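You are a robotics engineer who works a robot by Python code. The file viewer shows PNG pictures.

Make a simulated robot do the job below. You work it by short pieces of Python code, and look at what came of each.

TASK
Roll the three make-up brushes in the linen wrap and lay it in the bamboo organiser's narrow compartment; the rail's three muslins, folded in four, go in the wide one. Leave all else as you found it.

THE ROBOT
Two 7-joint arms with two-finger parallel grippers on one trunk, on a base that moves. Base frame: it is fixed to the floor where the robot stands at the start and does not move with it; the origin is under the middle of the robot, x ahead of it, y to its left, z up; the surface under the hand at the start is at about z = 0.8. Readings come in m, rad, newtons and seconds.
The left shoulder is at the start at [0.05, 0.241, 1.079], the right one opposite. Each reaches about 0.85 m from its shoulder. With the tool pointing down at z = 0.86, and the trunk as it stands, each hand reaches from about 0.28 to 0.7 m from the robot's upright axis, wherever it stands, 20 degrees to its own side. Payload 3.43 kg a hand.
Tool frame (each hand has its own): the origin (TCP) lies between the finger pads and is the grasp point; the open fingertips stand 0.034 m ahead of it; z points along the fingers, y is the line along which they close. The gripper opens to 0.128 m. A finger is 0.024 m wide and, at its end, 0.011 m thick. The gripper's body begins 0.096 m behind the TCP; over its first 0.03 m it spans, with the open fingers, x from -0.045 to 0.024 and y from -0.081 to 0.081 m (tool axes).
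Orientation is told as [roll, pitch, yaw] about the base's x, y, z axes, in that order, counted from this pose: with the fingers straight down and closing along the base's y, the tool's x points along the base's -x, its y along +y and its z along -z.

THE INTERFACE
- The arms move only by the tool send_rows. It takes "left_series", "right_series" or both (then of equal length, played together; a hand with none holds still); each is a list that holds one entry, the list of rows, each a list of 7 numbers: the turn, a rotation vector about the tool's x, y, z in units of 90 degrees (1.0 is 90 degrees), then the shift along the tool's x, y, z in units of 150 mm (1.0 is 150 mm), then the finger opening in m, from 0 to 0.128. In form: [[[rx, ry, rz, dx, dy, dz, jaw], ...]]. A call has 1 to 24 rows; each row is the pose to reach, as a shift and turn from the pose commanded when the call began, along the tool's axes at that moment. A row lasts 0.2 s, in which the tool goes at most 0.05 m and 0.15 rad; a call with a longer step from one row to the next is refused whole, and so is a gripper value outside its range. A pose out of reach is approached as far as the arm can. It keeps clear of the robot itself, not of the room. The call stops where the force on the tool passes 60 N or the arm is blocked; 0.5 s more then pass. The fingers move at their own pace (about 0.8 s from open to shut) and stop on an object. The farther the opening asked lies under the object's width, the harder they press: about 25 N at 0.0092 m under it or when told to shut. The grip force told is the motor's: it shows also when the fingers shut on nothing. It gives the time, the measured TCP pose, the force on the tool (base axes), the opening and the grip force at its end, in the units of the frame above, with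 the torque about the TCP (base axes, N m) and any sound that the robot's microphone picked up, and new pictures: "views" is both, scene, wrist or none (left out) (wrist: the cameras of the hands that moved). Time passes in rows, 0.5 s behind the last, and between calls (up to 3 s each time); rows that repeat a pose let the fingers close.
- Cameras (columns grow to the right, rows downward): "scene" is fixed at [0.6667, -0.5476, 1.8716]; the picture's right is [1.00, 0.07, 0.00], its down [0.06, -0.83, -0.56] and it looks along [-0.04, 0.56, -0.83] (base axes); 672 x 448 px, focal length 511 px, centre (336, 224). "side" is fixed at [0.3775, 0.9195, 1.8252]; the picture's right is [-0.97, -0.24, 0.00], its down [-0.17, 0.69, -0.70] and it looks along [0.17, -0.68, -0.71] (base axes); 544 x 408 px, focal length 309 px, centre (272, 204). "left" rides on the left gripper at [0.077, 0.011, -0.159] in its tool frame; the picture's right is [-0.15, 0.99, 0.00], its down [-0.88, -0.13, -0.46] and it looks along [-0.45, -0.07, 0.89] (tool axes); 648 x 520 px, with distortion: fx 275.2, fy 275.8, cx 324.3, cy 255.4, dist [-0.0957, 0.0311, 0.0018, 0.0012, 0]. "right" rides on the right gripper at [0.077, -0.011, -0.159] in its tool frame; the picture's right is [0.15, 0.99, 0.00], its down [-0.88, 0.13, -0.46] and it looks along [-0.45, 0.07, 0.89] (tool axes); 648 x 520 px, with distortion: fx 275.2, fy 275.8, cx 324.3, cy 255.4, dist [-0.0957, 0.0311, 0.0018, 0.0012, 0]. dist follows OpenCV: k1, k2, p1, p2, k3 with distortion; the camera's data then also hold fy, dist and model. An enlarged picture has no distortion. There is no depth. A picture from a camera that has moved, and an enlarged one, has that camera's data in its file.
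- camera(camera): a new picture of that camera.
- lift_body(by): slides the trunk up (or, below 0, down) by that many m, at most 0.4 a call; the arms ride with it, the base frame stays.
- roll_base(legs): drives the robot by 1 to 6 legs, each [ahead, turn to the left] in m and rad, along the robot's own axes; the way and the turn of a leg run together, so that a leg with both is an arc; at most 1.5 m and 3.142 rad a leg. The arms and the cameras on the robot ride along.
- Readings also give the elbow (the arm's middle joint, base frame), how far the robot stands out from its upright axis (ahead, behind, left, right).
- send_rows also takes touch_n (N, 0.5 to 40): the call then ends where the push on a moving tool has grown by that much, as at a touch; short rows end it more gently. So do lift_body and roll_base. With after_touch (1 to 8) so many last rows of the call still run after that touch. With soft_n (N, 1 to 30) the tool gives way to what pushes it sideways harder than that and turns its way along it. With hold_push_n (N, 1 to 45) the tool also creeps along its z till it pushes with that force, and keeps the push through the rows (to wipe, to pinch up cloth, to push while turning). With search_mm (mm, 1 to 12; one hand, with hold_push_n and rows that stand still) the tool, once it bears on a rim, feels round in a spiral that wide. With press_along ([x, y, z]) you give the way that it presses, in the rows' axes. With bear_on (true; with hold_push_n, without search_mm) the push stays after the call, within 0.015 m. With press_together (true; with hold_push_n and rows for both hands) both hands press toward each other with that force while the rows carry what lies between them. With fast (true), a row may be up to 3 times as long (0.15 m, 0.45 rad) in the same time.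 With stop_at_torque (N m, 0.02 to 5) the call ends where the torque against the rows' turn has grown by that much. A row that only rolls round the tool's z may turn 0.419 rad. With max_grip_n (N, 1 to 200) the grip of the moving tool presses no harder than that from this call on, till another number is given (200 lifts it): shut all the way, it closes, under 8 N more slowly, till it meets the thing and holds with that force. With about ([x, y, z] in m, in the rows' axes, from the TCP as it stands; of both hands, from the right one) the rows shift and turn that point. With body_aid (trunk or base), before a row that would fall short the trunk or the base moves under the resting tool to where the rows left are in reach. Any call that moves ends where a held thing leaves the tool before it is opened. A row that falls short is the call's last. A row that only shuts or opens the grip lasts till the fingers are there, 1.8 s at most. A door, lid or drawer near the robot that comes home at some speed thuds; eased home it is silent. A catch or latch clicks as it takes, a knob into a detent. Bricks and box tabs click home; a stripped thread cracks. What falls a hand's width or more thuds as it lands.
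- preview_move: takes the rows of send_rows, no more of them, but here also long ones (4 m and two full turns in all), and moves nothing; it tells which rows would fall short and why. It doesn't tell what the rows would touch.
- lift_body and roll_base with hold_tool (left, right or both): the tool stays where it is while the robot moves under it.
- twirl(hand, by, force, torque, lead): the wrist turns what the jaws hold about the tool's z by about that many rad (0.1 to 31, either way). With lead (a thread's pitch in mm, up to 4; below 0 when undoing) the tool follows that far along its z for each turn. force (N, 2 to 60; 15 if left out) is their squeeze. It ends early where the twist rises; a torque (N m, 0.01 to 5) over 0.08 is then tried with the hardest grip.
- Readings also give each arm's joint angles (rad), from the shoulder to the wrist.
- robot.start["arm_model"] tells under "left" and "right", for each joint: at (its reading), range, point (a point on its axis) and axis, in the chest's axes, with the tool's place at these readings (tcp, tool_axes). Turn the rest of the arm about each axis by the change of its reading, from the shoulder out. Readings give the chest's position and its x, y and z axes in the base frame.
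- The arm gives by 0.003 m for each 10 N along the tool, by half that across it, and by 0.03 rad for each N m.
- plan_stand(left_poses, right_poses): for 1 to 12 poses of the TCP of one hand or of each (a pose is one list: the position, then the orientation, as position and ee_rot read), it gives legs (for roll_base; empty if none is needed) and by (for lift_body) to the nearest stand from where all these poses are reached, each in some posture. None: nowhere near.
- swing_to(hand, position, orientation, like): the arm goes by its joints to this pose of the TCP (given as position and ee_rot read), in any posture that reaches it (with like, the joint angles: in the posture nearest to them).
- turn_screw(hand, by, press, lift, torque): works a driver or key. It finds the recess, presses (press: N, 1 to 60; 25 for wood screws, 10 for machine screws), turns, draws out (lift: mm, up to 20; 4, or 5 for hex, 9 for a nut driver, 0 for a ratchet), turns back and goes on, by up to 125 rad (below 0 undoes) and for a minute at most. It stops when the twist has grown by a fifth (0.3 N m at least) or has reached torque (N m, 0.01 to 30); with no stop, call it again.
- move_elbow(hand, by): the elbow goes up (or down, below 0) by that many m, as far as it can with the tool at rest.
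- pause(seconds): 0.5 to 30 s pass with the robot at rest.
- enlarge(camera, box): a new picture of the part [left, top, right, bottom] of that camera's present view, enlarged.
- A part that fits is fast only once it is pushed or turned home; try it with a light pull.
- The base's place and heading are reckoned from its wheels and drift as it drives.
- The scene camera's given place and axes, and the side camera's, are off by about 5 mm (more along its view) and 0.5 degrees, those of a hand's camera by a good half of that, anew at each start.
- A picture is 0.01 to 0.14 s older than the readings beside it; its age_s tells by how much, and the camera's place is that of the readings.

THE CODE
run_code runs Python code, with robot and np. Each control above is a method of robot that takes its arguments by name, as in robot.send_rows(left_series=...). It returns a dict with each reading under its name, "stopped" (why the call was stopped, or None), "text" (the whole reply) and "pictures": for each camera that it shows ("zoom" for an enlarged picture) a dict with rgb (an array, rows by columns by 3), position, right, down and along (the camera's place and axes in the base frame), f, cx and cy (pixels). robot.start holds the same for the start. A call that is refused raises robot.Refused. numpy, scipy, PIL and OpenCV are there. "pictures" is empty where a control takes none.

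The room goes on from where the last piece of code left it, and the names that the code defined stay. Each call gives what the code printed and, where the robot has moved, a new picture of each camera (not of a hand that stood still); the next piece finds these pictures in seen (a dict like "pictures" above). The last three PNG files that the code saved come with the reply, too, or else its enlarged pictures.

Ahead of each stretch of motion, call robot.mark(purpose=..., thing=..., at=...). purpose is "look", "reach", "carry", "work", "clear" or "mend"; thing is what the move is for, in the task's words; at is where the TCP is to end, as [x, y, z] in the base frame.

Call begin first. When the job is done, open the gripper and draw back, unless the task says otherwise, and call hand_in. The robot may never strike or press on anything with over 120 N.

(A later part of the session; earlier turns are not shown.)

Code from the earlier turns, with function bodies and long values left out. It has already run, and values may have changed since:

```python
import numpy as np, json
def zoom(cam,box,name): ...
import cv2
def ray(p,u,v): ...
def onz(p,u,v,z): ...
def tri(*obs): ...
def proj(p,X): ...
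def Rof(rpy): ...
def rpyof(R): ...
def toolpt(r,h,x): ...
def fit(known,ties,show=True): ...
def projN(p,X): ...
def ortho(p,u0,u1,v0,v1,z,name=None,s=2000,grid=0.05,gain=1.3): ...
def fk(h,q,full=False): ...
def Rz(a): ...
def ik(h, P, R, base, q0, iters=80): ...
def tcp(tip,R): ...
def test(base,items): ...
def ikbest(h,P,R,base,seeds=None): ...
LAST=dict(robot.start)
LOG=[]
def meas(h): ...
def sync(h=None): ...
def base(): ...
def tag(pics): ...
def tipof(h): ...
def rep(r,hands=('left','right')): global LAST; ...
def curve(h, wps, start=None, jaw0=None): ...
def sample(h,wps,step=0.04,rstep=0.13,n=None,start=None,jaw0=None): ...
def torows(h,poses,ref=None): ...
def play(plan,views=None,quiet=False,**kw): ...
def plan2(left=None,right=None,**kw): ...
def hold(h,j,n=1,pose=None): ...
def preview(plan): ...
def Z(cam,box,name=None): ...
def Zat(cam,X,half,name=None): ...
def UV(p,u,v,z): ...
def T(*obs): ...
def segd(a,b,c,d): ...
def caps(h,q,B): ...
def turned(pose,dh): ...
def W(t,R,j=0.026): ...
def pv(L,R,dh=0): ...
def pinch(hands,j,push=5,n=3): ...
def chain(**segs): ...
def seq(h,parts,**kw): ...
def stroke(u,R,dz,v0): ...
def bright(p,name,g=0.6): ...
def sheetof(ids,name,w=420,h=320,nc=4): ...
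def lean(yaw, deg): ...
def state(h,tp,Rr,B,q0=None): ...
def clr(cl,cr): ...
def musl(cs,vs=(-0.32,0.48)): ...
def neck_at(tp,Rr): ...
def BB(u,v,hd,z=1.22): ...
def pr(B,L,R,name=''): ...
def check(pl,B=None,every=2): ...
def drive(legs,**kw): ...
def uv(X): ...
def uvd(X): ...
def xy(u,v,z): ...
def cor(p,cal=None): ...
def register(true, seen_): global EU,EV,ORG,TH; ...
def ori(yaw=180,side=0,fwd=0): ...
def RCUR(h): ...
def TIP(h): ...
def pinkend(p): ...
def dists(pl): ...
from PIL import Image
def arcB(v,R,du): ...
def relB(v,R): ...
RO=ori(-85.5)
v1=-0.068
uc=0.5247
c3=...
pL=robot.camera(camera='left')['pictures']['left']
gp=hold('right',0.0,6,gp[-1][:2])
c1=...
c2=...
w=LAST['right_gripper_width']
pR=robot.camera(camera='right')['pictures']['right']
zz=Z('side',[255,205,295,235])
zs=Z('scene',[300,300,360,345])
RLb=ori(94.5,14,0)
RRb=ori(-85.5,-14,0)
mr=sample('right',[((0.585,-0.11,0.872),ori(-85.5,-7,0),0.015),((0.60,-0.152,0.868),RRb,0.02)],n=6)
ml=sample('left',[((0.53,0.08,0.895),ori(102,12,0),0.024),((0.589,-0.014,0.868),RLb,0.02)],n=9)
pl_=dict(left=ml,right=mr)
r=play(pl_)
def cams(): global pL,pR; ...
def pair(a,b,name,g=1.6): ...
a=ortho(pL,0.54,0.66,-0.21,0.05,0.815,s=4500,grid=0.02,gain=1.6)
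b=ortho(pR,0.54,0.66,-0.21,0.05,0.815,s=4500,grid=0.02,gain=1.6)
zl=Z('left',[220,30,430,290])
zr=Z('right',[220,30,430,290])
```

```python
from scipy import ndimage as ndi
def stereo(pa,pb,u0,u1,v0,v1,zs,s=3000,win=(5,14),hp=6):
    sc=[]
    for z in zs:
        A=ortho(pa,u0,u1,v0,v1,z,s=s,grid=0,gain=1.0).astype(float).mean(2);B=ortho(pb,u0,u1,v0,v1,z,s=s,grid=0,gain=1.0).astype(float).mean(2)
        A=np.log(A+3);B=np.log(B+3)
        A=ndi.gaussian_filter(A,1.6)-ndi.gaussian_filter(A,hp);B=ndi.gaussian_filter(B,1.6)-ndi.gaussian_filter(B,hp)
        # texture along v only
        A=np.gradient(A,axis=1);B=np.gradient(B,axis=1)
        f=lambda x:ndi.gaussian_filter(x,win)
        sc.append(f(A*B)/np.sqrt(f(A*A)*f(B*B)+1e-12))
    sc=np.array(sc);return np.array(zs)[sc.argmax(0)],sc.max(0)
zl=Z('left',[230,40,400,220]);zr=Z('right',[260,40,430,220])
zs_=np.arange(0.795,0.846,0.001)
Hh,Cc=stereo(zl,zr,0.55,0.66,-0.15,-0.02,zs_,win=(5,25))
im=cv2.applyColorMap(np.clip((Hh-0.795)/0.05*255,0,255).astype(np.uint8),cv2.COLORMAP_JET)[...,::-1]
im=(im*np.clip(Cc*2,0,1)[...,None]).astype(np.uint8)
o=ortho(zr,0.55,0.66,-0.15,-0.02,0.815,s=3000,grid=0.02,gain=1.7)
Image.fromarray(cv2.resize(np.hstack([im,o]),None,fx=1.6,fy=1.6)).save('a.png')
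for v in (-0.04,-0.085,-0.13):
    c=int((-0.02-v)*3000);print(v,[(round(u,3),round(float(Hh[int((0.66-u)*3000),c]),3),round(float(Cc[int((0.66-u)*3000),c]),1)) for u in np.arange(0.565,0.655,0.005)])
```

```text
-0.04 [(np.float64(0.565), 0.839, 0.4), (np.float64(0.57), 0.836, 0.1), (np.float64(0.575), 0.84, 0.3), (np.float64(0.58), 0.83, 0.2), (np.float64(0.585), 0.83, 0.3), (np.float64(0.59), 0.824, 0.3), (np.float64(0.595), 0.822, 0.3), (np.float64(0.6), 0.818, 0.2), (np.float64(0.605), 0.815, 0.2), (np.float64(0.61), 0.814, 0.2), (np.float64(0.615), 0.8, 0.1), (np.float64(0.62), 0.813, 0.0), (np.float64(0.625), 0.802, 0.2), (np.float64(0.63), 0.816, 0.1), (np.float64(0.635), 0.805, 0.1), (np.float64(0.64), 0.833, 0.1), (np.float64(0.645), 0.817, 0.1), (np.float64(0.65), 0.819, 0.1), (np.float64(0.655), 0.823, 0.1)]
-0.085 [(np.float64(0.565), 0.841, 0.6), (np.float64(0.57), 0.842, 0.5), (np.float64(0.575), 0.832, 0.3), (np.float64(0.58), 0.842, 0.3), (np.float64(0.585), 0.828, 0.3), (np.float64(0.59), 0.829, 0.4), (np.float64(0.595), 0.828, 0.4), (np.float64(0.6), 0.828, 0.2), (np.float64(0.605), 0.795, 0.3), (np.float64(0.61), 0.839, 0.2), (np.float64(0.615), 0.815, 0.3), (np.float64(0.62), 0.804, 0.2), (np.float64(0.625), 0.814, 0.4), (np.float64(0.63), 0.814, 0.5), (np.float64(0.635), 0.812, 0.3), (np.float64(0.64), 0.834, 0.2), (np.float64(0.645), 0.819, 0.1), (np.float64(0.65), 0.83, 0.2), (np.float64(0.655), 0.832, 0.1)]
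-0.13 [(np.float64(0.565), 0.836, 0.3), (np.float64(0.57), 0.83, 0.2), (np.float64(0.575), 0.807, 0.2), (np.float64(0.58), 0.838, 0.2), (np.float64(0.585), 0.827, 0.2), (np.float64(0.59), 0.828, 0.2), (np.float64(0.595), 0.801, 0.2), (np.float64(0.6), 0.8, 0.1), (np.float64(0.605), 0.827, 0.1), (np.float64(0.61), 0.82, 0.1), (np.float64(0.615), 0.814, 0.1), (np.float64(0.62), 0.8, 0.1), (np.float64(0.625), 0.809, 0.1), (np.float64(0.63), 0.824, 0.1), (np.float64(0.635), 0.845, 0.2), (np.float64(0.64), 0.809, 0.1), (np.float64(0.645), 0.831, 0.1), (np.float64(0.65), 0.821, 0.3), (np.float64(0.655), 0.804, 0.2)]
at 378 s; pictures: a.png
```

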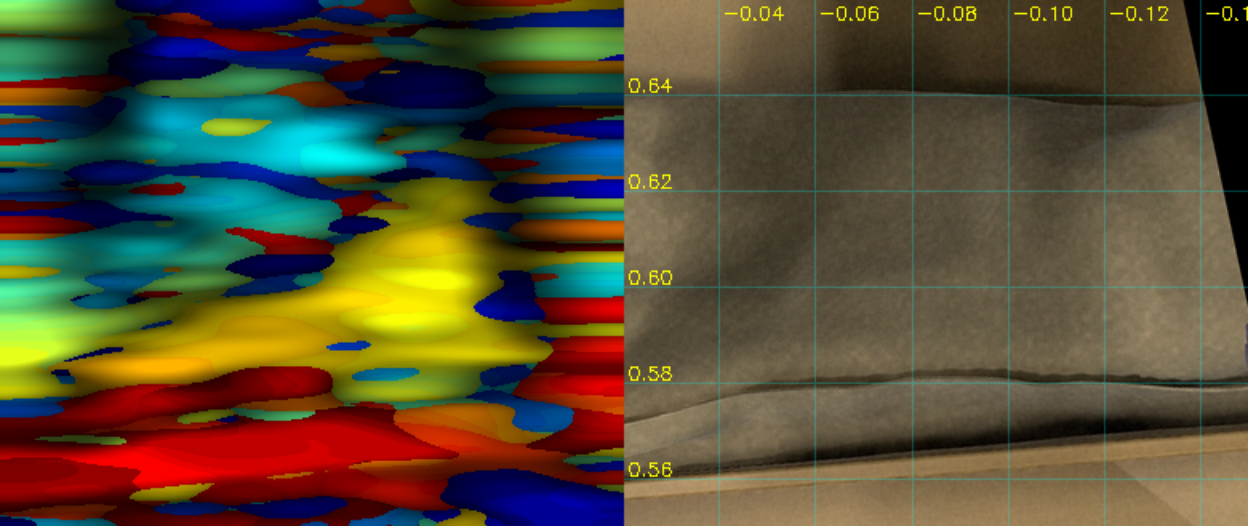

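```python
RLc=ori(94.5,19,0);RRc=ori(-85.5,-19,0)
gl=sample('left',[((0.625,-0.012,0.845),RLc,0.018),((0.6335,-0.012,0.825),RLc,0.018),((0.6335,-0.012,0.8092),RLc,0.018)],n=6)
gr=sample('right',[((0.628,-0.128,0.848),RRc,0.018),((0.634,-0.122,0.827),RRc,0.018),((0.634,-0.122,0.8092),RRc,0.018)],n=6)
dl=sample('left',[((0.672,0.008,0.8105),RLc,0)],start=gl[-1][:2],jaw0=0,n=5);dr=sample('right',[((0.679,-0.102,0.8105),RRc,0)],start=gr[-1][:2],jaw0=0,n=5)
check(dict(left=gl+dl,right=gr+dr),every=1)
```

```text
N 11 clr 0.031 musl 0.061 0.058 err 0.000 0.000 margin 0.70 0.73 {'left': [1.2, 0.61, -1.5, 1.42, -1.6, 1.16, -0.77], 'right': [1.24, 0.33, -1.56, 1.29, -1.66, 1.12, -0.69]}
at 378 s; pictures: none, as the robot has not moved
```

```python
RLc=ori(94.5,21,0);RRc=ori(-85.5,-21,0)
gl=sample('left',[((0.622,-0.003,0.848),RLc,0.018),((0.6335,-0.001,0.824),RLc,0.018)],n=6)
gr=sample('right',[((0.624,-0.118,0.85),RRc,0.018),((0.635,-0.10,0.824),RRc,0.018)],n=6)
g2=dict(left=[W((0.6335,-0.001,z),RLc,0.018) for z in (0.817,0.8125,0.8098)],right=[W((0.635,-0.10,z),RRc,0.018) for z in (0.817,0.8125,0.8098)])
check(dict(left=gl+g2['left'],right=gr+g2['right']),every=1)
robot.mark(purpose='mend',thing='linen wrap with the brushes',at=list(g2['right'][-1][0]))
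r=play(dict(left=gl,right=gr),quiet=True)
r=play(g2,touch_n=8)
if r['stopped'] is None:
    r=play({h:hold(h,0,4) for h in ('left','right')},max_grip_n=200)
cams();zl=Z('left',[220,30,430,290]);zr=Z('right',[220,30,430,290]);pair(zl['rgb'],zr['rgb'],'b.png')
```

```text
N 9 clr 0.034 musl 0.075 0.073 err 0.000 0.000 margin 0.69 0.76 {'left': [1.15, 0.69, -1.48, 1.6, -1.65, 1.12, -0.68], 'right': [1.2, 0.42, -1.56, 1.51, -1.73, 1.09, -0.56]}
t 380.0 stopped None
   ["left joints allow a turn about the tool's z of: [2.269, -3.665]", "right joints allow a turn about the tool's z of: [3.665, -2.443]"]
t 381.1 stopped None
  left tip [ 0.6338 -0.0005  0.8119] rot [  1.6  20.9 100.1] F [1.0, 1.0, 5.2] w 0.0191 g 0.0 q [ 1.14  0.69 -1.46  1.6  -1.66  1.14 -0.68]
  right tip [ 0.6353 -0.1003  0.8102] rot [  1.7  20.7 -79.7] F [1.8, -1.4, 1.7] w 0.0196 g 0.0 q [ 1.15  0.41 -1.49  1.51 -1.78  1.14 -0.57]
   ["left joints allow a turn about the tool's z of: [2.269, -3.665]", "right joints allow a turn about the tool's z of: [3.665, -2.443]"]
t 382.8 stopped None
  left tip [ 0.6342 -0.001   0.8112] rot [  1.5  21.  100.1] F [0.5, -0.6, 4.3] w 0.0022 g 25.3 q [ 1.14  0.69 -1.46  1.6  -1.66  1.13 -0.68]
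  right tip [ 0.635  -0.1004  0.8101] rot [  1.7  20.7 -79.7] F [1.9, -1.2, 0.9] w 0.0014 g 25.3 q [ 1.15  0.41 -1.49  1.51 -1.78  1.14 -0.57]
   ['left_mean force: [0.67, -0.09, 4.44]', 'right_mean force: [1.86, -1.33, 1.57]', "left joints allow a turn about the tool's z of: [2.269, -3.665]", "right joints allow a turn about the tool's z of: [3.665, -2.443]"]
at 383 s; pictures: scene, right, left, side, b.png
```

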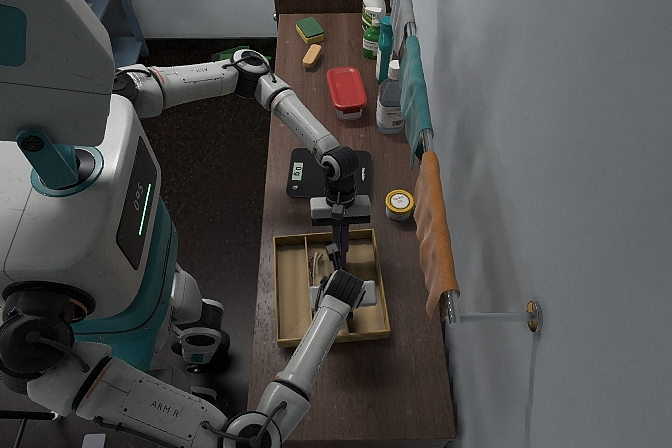

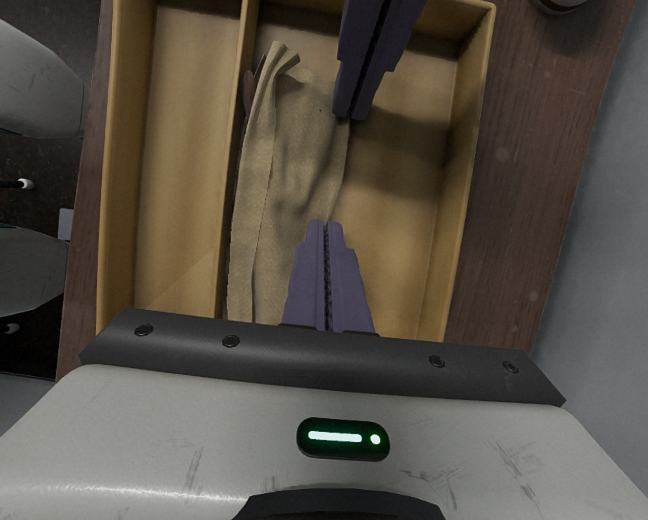

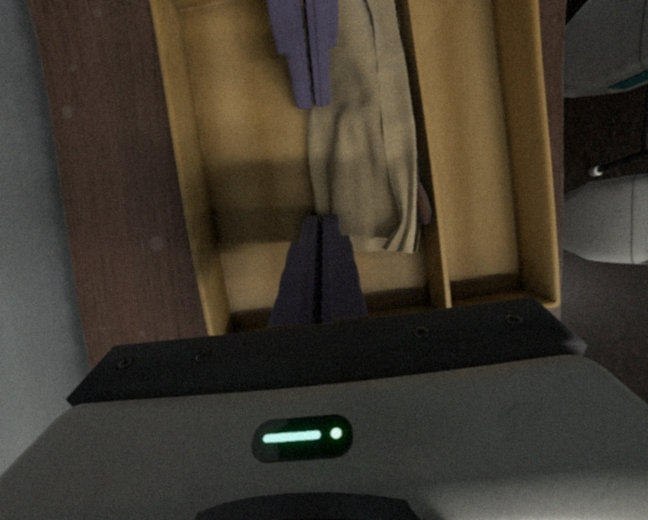

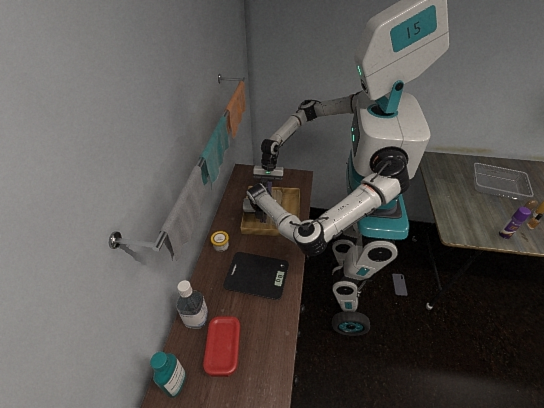

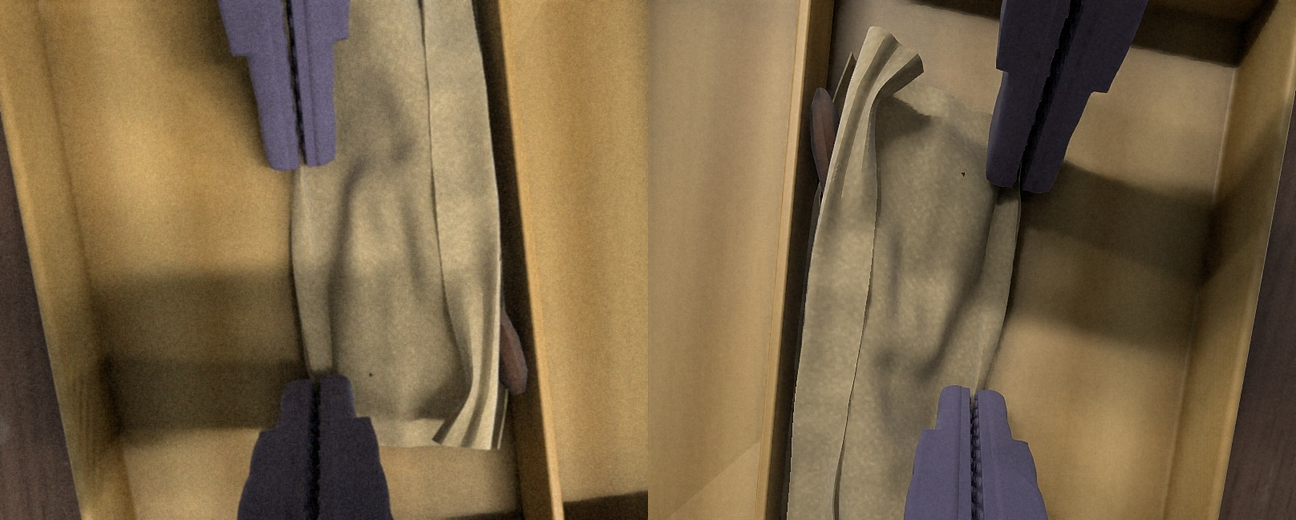

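```python
dl=sample('left',[((0.637,0.0,0.818),RLc,0),((0.665,0.012,0.819),RLc,0),((0.692,0.02,0.818),RLc,0)],n=7)
dr=sample('right',[((0.638,-0.099,0.818),RRc,0),((0.669,-0.087,0.819),RRc,0),((0.699,-0.079,0.818),RRc,0)],n=7)
pl_=dict(left=dl,right=dr);check(pl_)
robot.mark(purpose='mend',thing='linen wrap with the brushes',at=list(dr[-1][0]))
r=play(pl_)
cams();zl=Z('left',[270,20,530,290]);zr=Z('right',[130,20,390,290]);pair(zl['rgb'],zr['rgb'],'b.png')
zz=Z('side',[230,170,320,250],'zz.png')
```

```text
N 7 clr 0.043 musl 0.048 0.045 err 0.000 0.000 margin 0.84 0.65 {'left': [1.21, 0.6, -1.47, 1.32, -1.53, 1.17, -0.88], 'right': [1.25, 0.24, -1.54, 1.16, -1.6, 1.11, -0.77]}
t 384.8 stopped None
  left tip [0.6922 0.0203 0.8182] rot [  1.6  20.9 100.1] F [1.1, 0.2, 1.4] w 0.0022 g 24.9 q [ 1.18  0.6  -1.42  1.32 -1.56  1.2  -0.88]
  right tip [ 0.6987 -0.0783  0.8183] rot [  1.7  20.7 -79.7] F [-0.6, -2.5, -0.7] w 0.0014 g 25.1 q [ 1.2   0.24 -1.44  1.15 -1.69  1.17 -0.77]
   ["left joints allow a turn about the tool's z of: [2.094, -3.84]", "right joints allow a turn about the tool's z of: [3.84, -2.094]"]
at 388 s; pictures: scene, right, left, side, b.png, zz.png
```

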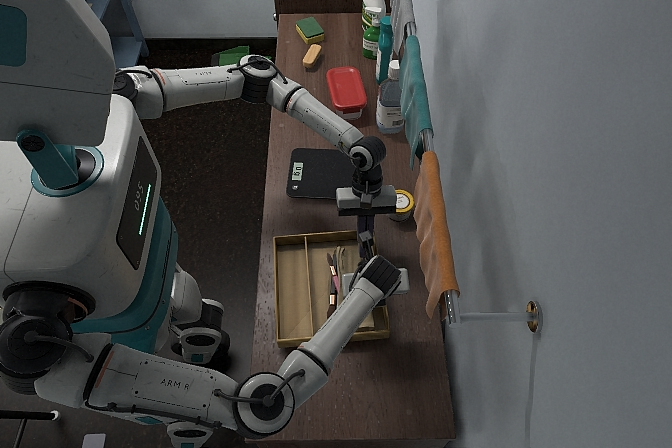

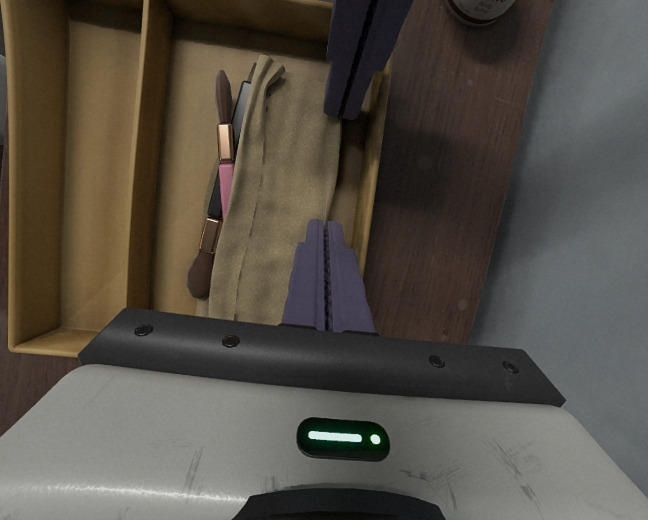

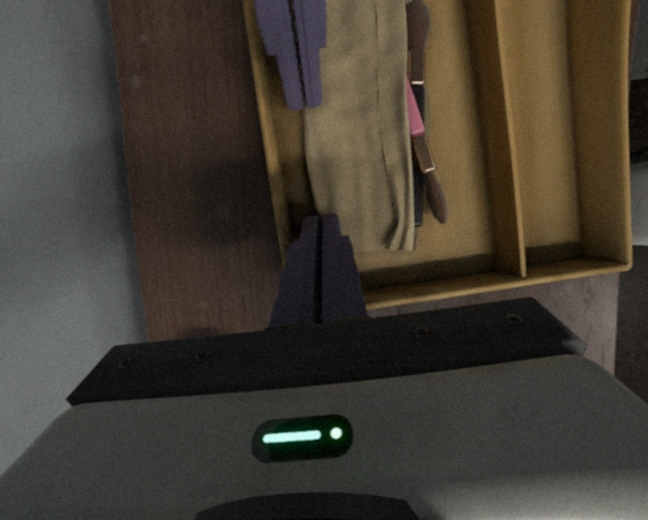

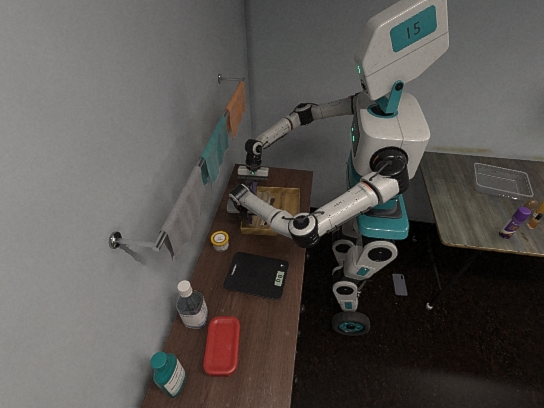

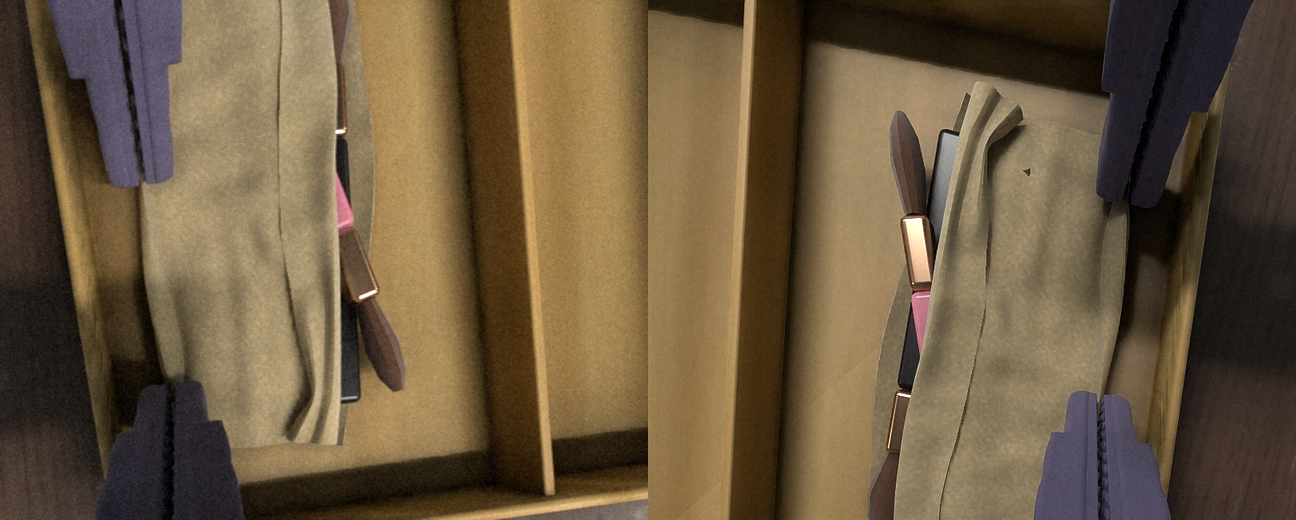

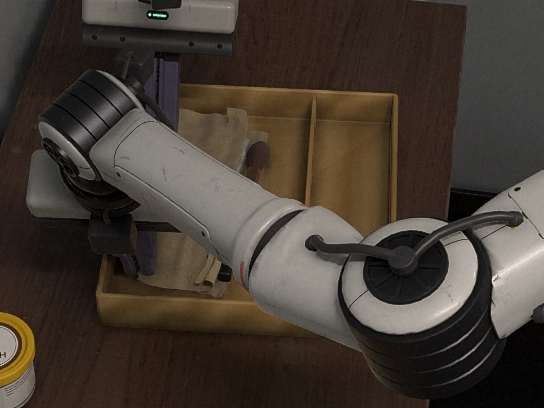

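```python
zr=Z('right',[235,45,345,135]);bright(zr,'a.png',0.7)
print(UV(Z('right',[130,20,390,290]),379,172,0.818))
ortho(pR,0.58,0.73,-0.19,0.06,0.815,'b.png',s=4500,grid=0.02,gain=1.6)
zs=Z('scene',[310,235,380,295]);bright(zs,'c.png',0.6)
```

```text
[0.6526 0.0116 0.818 ]
at 390 s; pictures: a.png, b.png, c.png
```

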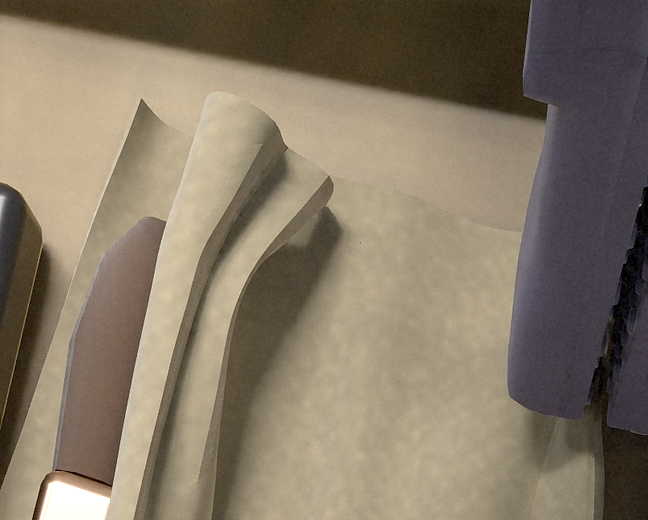

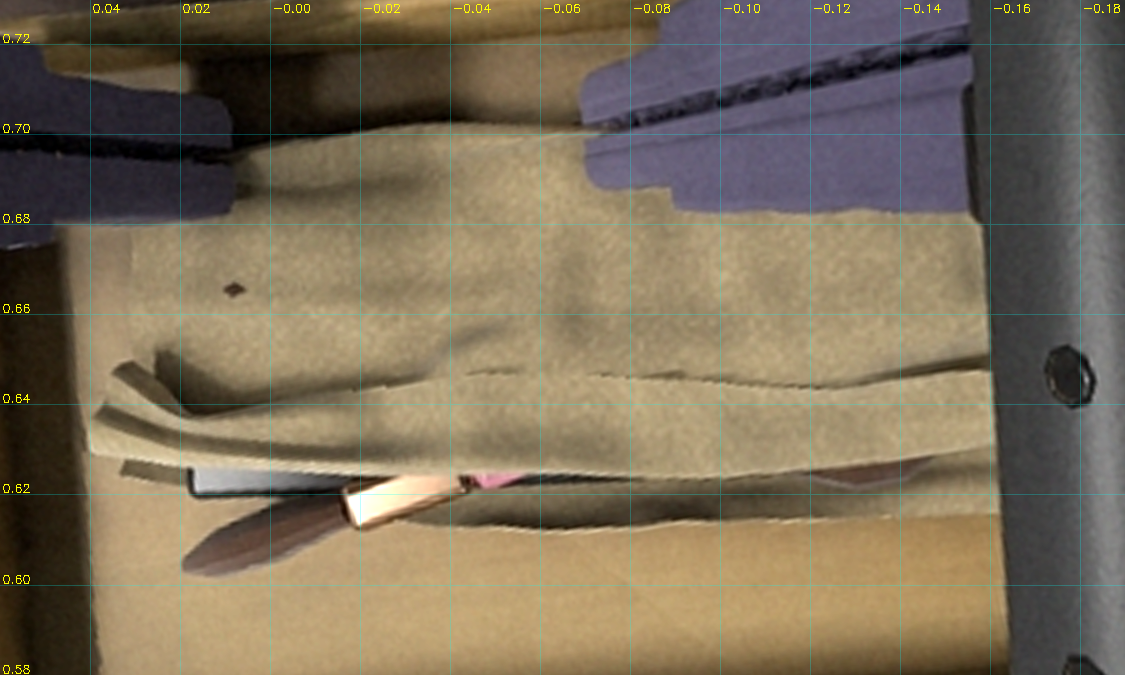

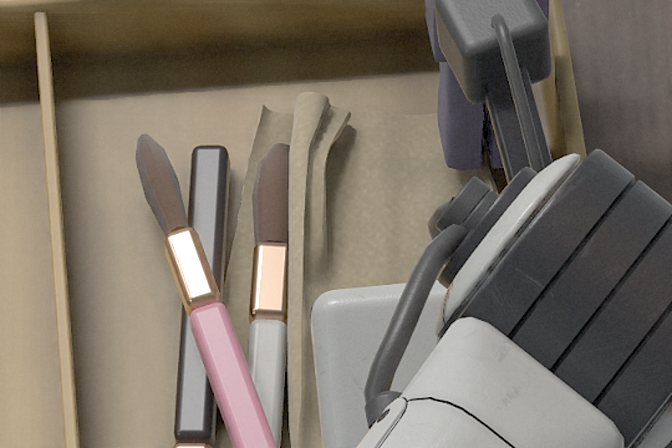

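```python
r=robot.pause(seconds=0.5);rep(r)
cams()
a=ortho(pL,0.56,0.73,-0.19,0.06,0.812,s=3600,grid=0.02,gain=1.6);b=ortho(pR,0.56,0.73,-0.19,0.06,0.812,s=3600,grid=0.02,gain=1.6)
Image.fromarray(np.vstack([a,b])).save('a.png')
zs=Z('scene',[310,235,400,340]);bright(zs,'b.png',0.6)
zz=Z('side',[245,185,290,220]);bright(zz,'c.png',0.6)
```

```text
t 390.8 stopped None
  left tip [0.692  0.0201 0.818 ] rot [  1.6  20.9 100.1] F [1.3, 0.2, 1.5] w 0.0022 g 25.7 q [ 1.18  0.6  -1.42  1.32 -1.57  1.2  -0.88]
  right tip [ 0.6988 -0.0786  0.8181] rot [  1.7  20.7 -79.7] F [-0.5, -2.5, -0.7] w 0.0014 g 25.1 q [ 1.2   0.24 -1.44  1.15 -1.69  1.17 -0.77]
   ['left_mean force: [1.24, 0.14, 1.48]', 'right_mean force: [-0.52, -2.47, -0.75]']
at 391 s; pictures: scene, side, a.png, b.png, c.png
```

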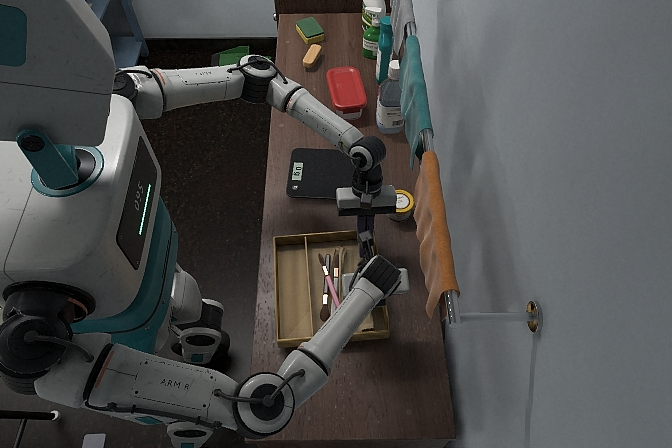

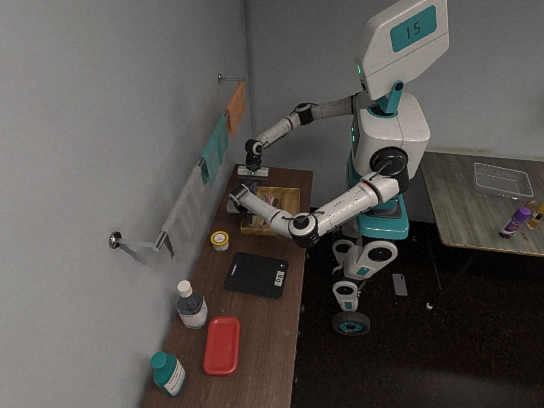

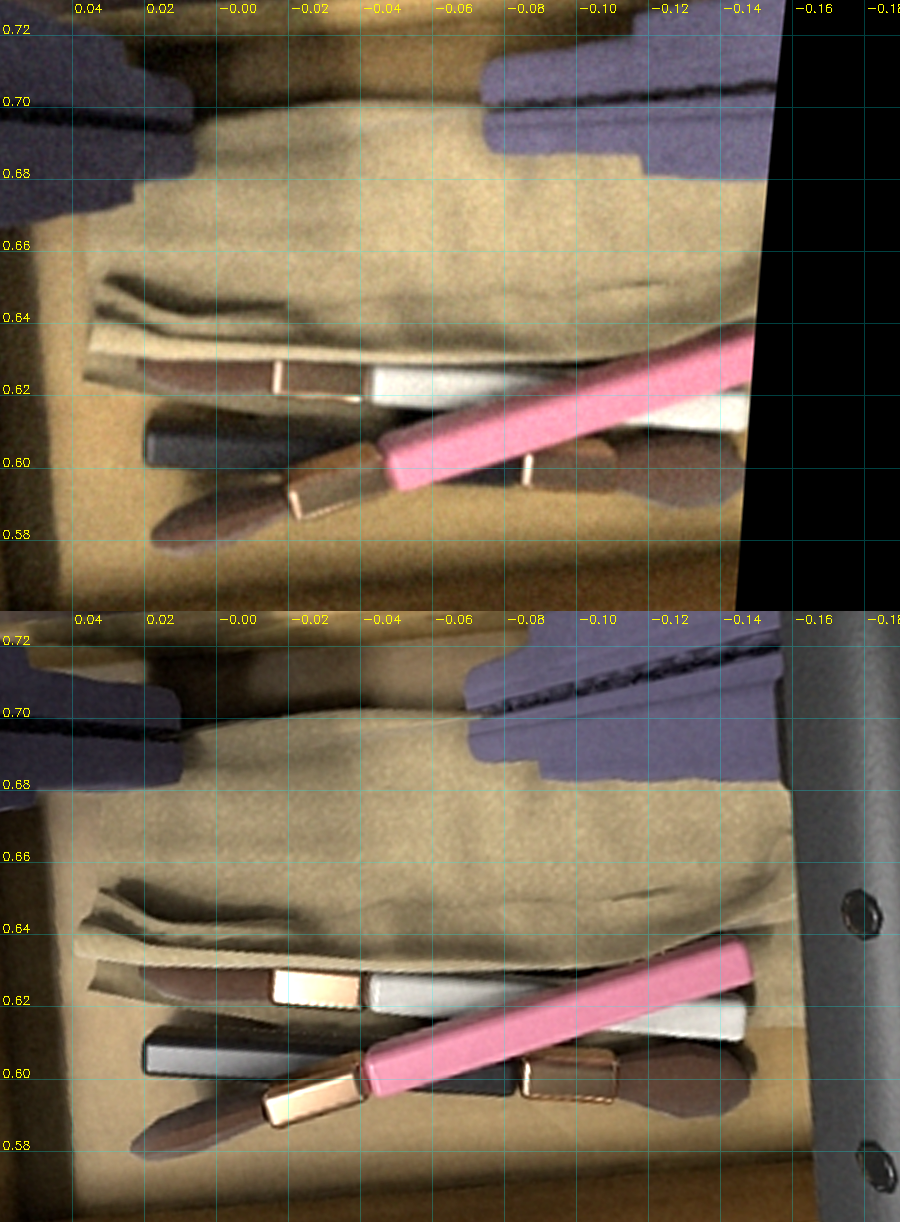

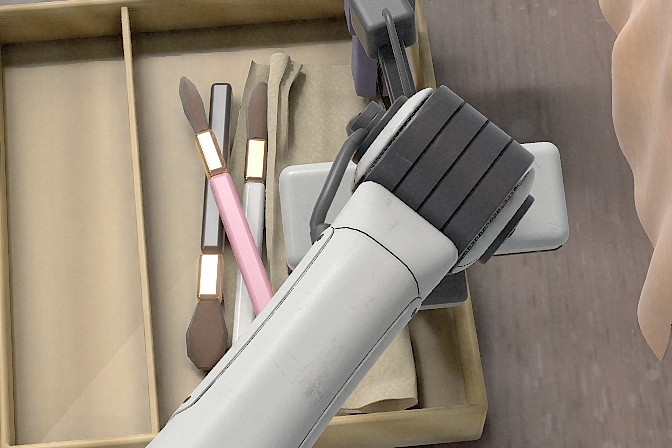

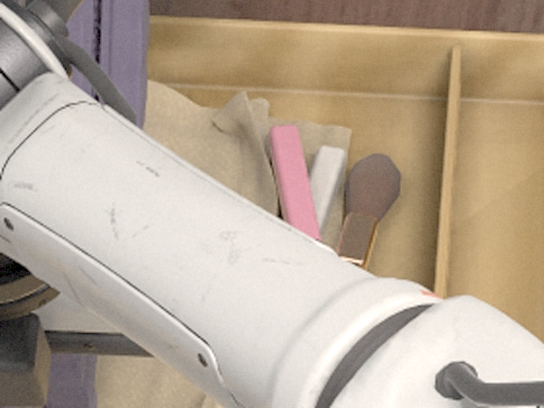

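```python
dl=sample('left',[((0.698,0.02,0.84),RLc,0),((0.716,0.021,0.851),RLc,0)],n=4);dr=sample('right',[((0.705,-0.0785,0.84),RRc,0),((0.724,-0.0775,0.851),RRc,0)],n=4)
dl+=hold('left',0.016,2,dl[-1][:2]);dr+=hold('right',0.016,2,dr[-1][:2])
dl+=sample('left',[((0.712,0.025,0.872),RLc,0.016),((0.67,0.11,0.885),ori(94.5,14,0),0.02)],start=dl[-1][:2],jaw0=0.016,n=8)
dr+=sample('right',[((0.718,-0.079,0.872),RRc,0.02),((0.66,-0.07,0.875),ori(-85.5,-10,0),0.045),((0.614,-0.062,0.862),RO,0.056)],start=dr[-1][:2],jaw0=0.016,n=8)
pl_=dict(left=dl,right=dr);check(pl_,every=1)
```

```text
N 14 clr 0.034 musl -0.011 -0.013 err 0.000 0.000 margin 0.69 0.45 {'left': [1.39, 0.83, -1.53, 1.52, -1.49, 1.32, -0.86], 'right': [1.49, 0.05, -1.75, 1.36, -1.61, 1.37, -0.3]}
at 391 s; pictures: none, as the robot has not moved
```

```python
RLd=ori(94.5,21,13);RRd=ori(-85.5,-21,13)
dl=sample('left',[((0.698,0.02,0.84),ori(94.5,21,6),0),((0.716,0.021,0.852),RLd,0)],n=4);dr=sample('right',[((0.705,-0.0785,0.84),ori(-85.5,-21,6),0),((0.724,-0.0775,0.852),RRd,0)],n=4)
dl+=hold('left',0.016,2,dl[-1][:2]);dr+=hold('right',0.016,2,dr[-1][:2])
dl+=sample('left',[((0.712,0.025,0.872),RLd,0.016),((0.66,0.12,0.885),ori(94.5,14,5),0.02)],start=dl[-1][:2],jaw0=0.016,n=8)
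dr+=sample('right',[((0.718,-0.079,0.872),RRd,0.02),((0.66,-0.07,0.875),ori(-85.5,-10,5),0.045),((0.614,-0.062,0.862),RO,0.056)],start=dr[-1][:2],jaw0=0.016,n=8)
pl_=dict(left=dl,right=dr);check(pl_,every=1)
robot.mark(purpose='mend',thing='linen wrap',at=list(dr[-1][0]))
r=play(pl_)
cams()
ortho(pR,0.56,0.75,-0.19,0.08,0.812,'a.png',s=4000,grid=0.02,gain=1.6)
zs=Z('scene',[300,225,400,345]);bright(zs,'b.png',0.6)
zr=Z('right',[250,60,520,340]);bright(zr,'c.png',0.7)
```

```text
N 14 clr 0.034 musl 0.036 0.034 err 0.000 0.000 margin 0.75 0.45 {'left': [1.34, 0.93, -1.48, 1.67, -1.59, 1.26, -0.79], 'right': [1.49, 0.05, -1.75, 1.36, -1.61, 1.38, -0.3]}
t 394.3 stopped None
  left tip [0.6598 0.12   0.8855] rot [ -4.1  14.7 100.2] F [1.0, -0.5, 2.2] w 0.0192 g 0.0 q [ 1.29  0.93 -1.42  1.68 -1.61  1.28 -0.79]
  right tip [ 0.6143 -0.0615  0.8623] rot [  0.1   0.  -80.1] F [1.5, -0.3, -1.2] w 0.0544 g 0.1 q [ 1.36  0.06 -1.57  1.36 -1.78  1.51 -0.32]
   ["left joints allow a turn about the tool's z of: [2.094, -3.665]", "right joints allow a turn about the tool's z of: [3.665, -2.618]"]
at 394 s; pictures: scene, right, left, side, a.png, b.png, c.png
```

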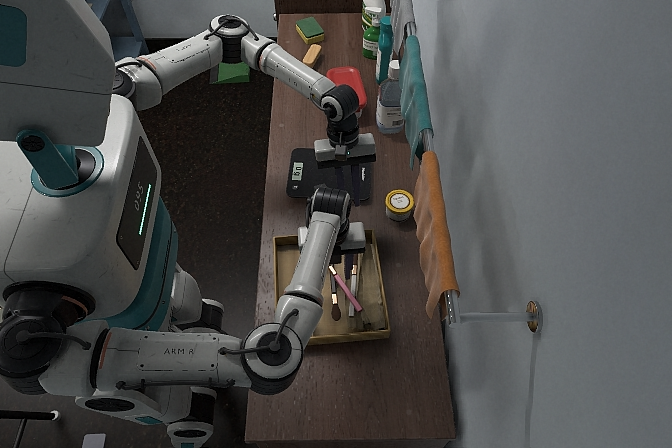

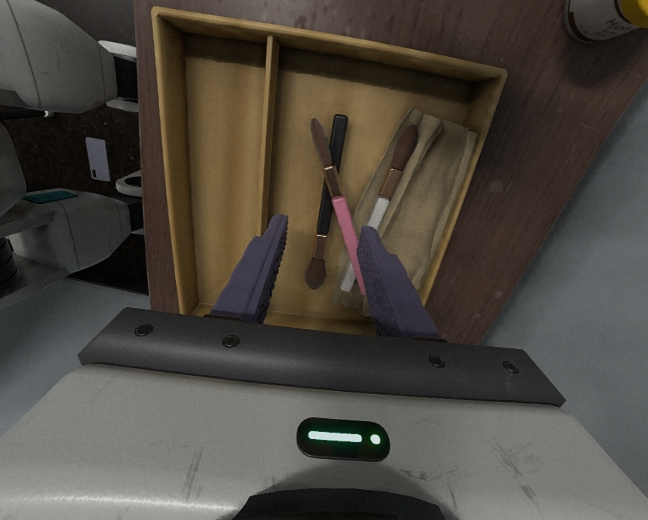

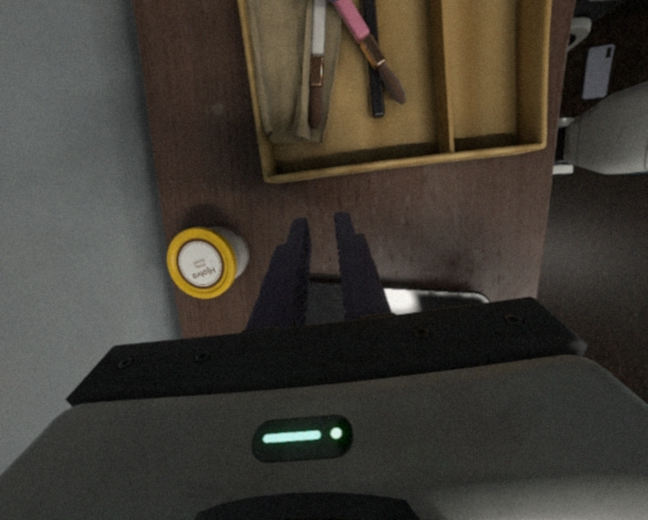

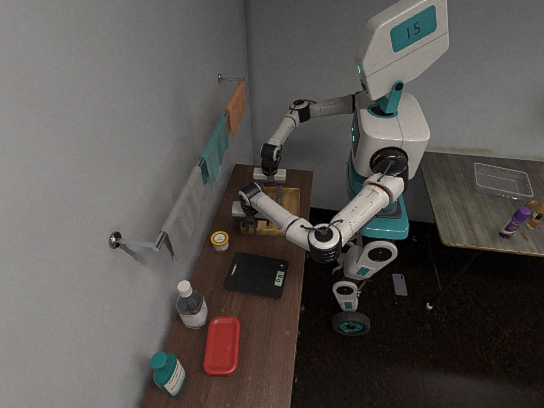

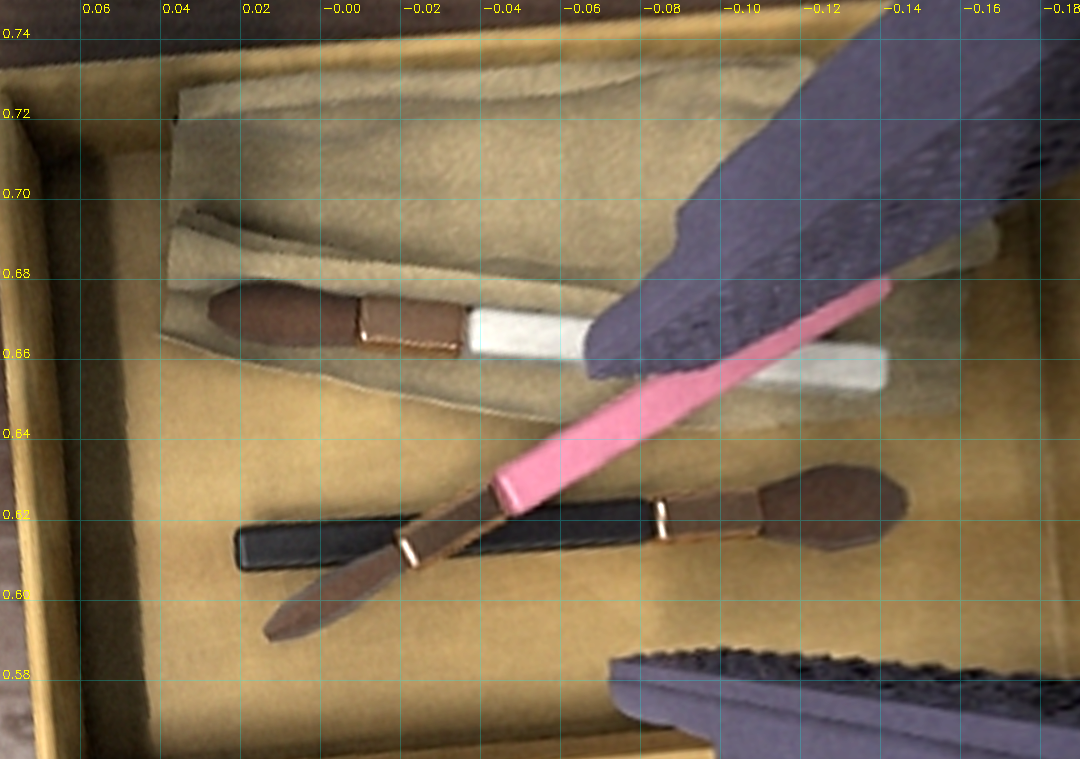

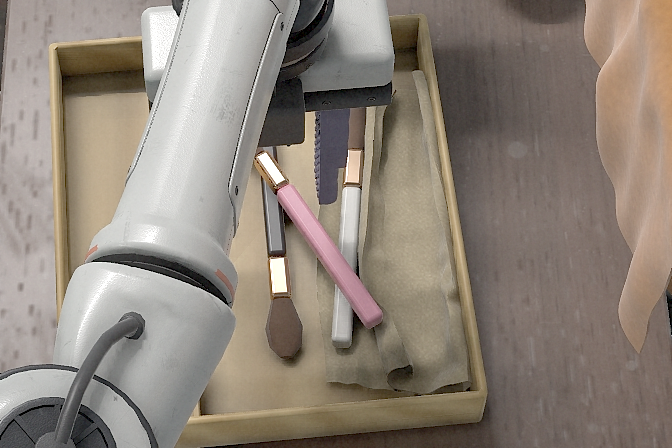

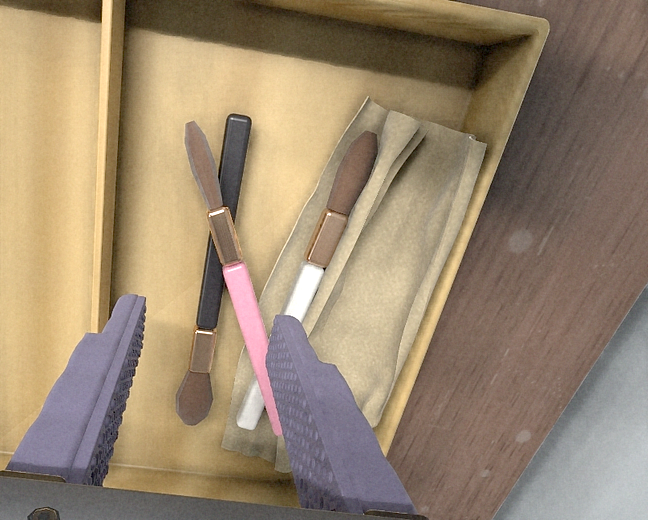

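```python
z1=Z('right',[390,90,490,190]);z2=Z('left',[255,70,355,170]);pair(z1['rgb'],z2['rgb'],'a.png',1.7)
z3=Z('scene',[340,295,390,335]);bright(z3,'b.png',0.6)
z4=Z('side',[240,185,290,235]);bright(z4,'c.png',0.6)
```

```text
at 394 s; pictures: a.png, b.png, c.png
```

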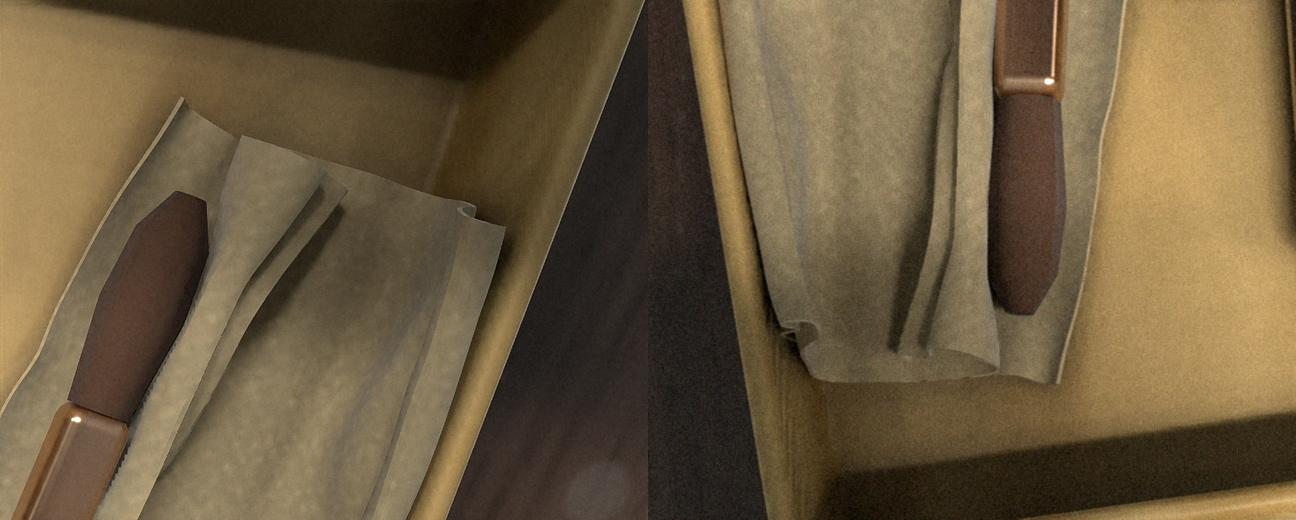

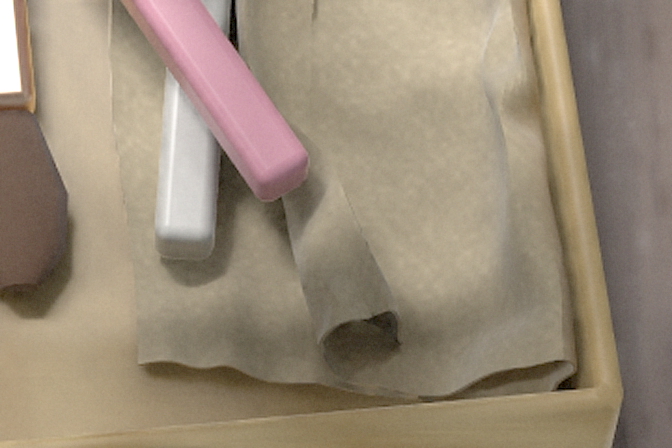

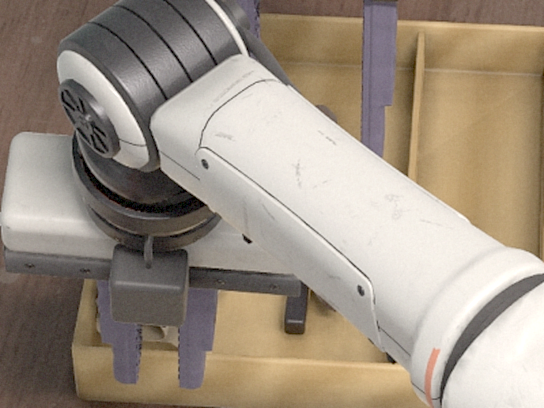

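```python
print('doubled edge',T((z1,240,136),(z2,350,368)))
print('free corner',T((z1,346,190),(z2,249,353)))
print('crest',T((z1,316,158),(z2,280,345)))
print('A corner',T((z1,180,98),(z2,410,383)))
print('white tip',T((z1,192,194),(z2,370,314)))
for nm,px in (('near',(322,345)),('far',(398,320)),('far low',(400,345)),('pink end',(283,185)),('A corner',(139,362))): print(nm,UV(z3,*px,0.817),UV(z3,*px,0.807))
B=base()
for u,z,f in ((0.46,0.97,0),(0.46,0.97,-15),(0.47,1.0,-15),(0.47,1.0,-25),(0.48,0.85,0),(0.48,0.85,-10),(0.505,0.81,0),(0.62,1.03,10),(0.66,1.02,25)):
    pr(B,((u-0.008,0.025,z),ori(94.5,14,f)),((u+0.008,-0.168,z),ori(-85.5,-14,f)),'%.2f %.2f %d'%(u,z,f))
```

```text
doubled edge (array([0.6782, 0.0407, 0.8069]), [0.0, 0.0])
free corner (array([0.6981, 0.037 , 0.8091]), [0.0002, 0.0002])
crest (array([0.6886, 0.0387, 0.819 ]), [0.0012, 0.0012])
A corner (array([0.6665, 0.0439, 0.8055]), [0.0001, 0.0001])
white tip (array([0.6738, 0.0306, 0.8058]), [0.0001, 0.0001])
near [ 0.6807 -0.1642  0.817 ] [ 0.6814 -0.16    0.807 ]
far [ 0.6959 -0.1592  0.817 ] [ 0.6967 -0.155   0.807 ]
far low [ 0.696  -0.1644  0.817 ] [ 0.6968 -0.1603  0.807 ]
pink end [ 0.6746 -0.1302  0.817 ] [ 0.6751 -0.1258  0.807 ]
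A corner [ 0.6448 -0.167   0.817 ] [ 0.6451 -0.1629  0.807 ]
0.46 0.97 0 L e0.000 m0.07 [ 1.01  2.44  1.36 -0.09] R e0.000 m0.18 [0.7  2.33 1.3  0.02] clr 0.083 (5, 5) musl 0.202 0.184
0.46 0.97 -15 L e0.000 m0.33 [ 0.92  2.19  1.43 -0.31] R e0.000 m0.42 [ 0.67  2.09  1.35 -0.27] clr 0.080 (5, 5) musl 0.161 0.145
0.47 1.00 -15 L e0.000 m0.37 [ 0.9   2.14  1.46 -0.33] R e0.000 m0.47 [ 0.66  2.05  1.37 -0.3 ] clr 0.080 (5, 5) musl 0.151 0.135
0.47 1.00 -25 L e0.000 m0.48 [ 0.82  1.97  1.53 -0.45] R e0.000 m0.56 [ 0.6   1.87  1.44 -0.45] clr 0.074 (5, 5) musl 0.107 0.091
0.48 0.85 0 L e0.000 m0.22 [ 0.97  2.3   1.27 -0.2 ] R e0.000 m0.32 [ 0.69  2.2   1.25 -0.09] clr 0.083 (5, 5) musl 0.215 0.200
0.48 0.85 -10 L e0.000 m0.39 [ 0.9   2.12  1.3  -0.35] R e0.000 m0.48 [ 0.66  2.03  1.26 -0.29] clr 0.082 (5, 5) musl 0.170 0.155
0.51 0.81 0 L e0.000 m0.37 [ 0.92  2.15  1.21 -0.29] R e0.000 m0.46 [ 0.66  2.05  1.21 -0.2 ] clr 0.083 (5, 5) musl 0.202 0.187
0.62 1.03 10 L e0.000 m0.52 [ 0.85  1.99  1.37 -0.34] R e0.000 m0.61 [ 0.63  1.9   1.33 -0.32] clr 0.082 (5, 5) musl 0.065 0.048
0.66 1.02 25 L e0.000 m0.40 [ 0.88  2.12  1.27 -0.19] R e0.000 m0.50 [ 0.64  2.02  1.26 -0.13] clr 0.074 (5, 5) musl 0.068 0.050
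at 394 s; pictures: none, as the robot has not moved
```

```python
PL=ori(94.5,20,8);PR=ori(-85.5,-14,8)
gr=sample('right',[((0.65,-0.125,0.868),ori(-85.5,-8,4),0.03),((0.685,-0.156,0.852),PR,0.022),((0.689,-0.156,0.826),PR,0.022)],n=9)
gl=hold('left',0.022,2)+sample('left',[((0.68,0.05,0.865),PL,0.022),((0.685,0.038,0.845),PL,0.022),((0.6875,0.036,0.828),PL,0.022)],n=7)
g2=dict(left=[W((0.6875,0.036,z),PL,0.022) for z in (0.821,0.8165,0.8142)],right=[W((0.689,-0.156,z),PR,0.022) for z in (0.819,0.8145,0.812)])
check(dict(left=gl+g2['left'],right=gr+g2['right']),every=1)
robot.mark(purpose='mend',thing='linen wrap',at=list(g2['right'][-1][0]))
r=play(dict(left=gl,right=gr),quiet=True)
r=play(g2,touch_n=8)
if r['stopped'] is None:
    r=play({h:hold(h,0,4) for h in ('left','right')})
cams();zl=Z('left',[220,30,480,290]);zr=Z('right',[170,30,430,290]);pair(zl['rgb'],zr['rgb'],'b.png')
```

```text
N 12 clr 0.051 musl 0.046 0.046 err 0.000 0.000 margin 0.74 0.51 {'left': [1.16, 0.73, -1.45, 1.53, -1.71, 1.06, -0.74], 'right': [1.26, 0.47, -1.6, 1.49, -1.85, 1.1, -0.55]}
t 396.6 stopped None
   ["left joints allow a turn about the tool's z of: [2.269, -3.665]", "right joints allow a turn about the tool's z of: [4.189, -2.443]"]
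t 397.9 stopped None
  left tip [0.6873 0.0365 0.8141] rot [ -6.5  20.5 100.1] F [0.0, -0.3, 2.3] w 0.0221 g 0.1 q [ 1.17  0.73 -1.48  1.53 -1.7   1.04 -0.74]
  right tip [ 0.6893 -0.1559  0.8118] rot [  8.9  13.1 -79.9] F [1.0, -1.0, -0.1] w 0.0224 g 0.1 q [ 1.22  0.46 -1.53  1.48 -1.88  1.15 -0.56]
   ["left joints allow a turn about the tool's z of: [2.269, -3.665]", "right joints allow a turn about the tool's z of: [4.189, -2.443]"]
t 400.1 stopped None
  left tip [0.6871 0.0364 0.8142] rot [ -6.5  20.5 100.1] F [0.2, -0.3, 1.9] w 0.0018 g 25.2 q [ 1.17  0.73 -1.48  1.53 -1.7   1.04 -0.74]
  right tip [ 0.689  -0.1559  0.8119] rot [  8.9  13.4 -79.9] F [1.5, -0.6, -0.7] w 0.0022 g 25.2 q [ 1.22  0.46 -1.53  1.49 -1.88  1.15 -0.57]
   ['left_mean force: [0.14, -0.32, 1.97]', 'right_mean force: [1.39, -0.59, -0.64]', "left joints allow a turn about the tool's z of: [2.269, -3.665]", "right joints allow a turn about the tool's z of: [4.189, -2.443]"]
at 400 s; pictures: scene, right, left, side, b.png
```

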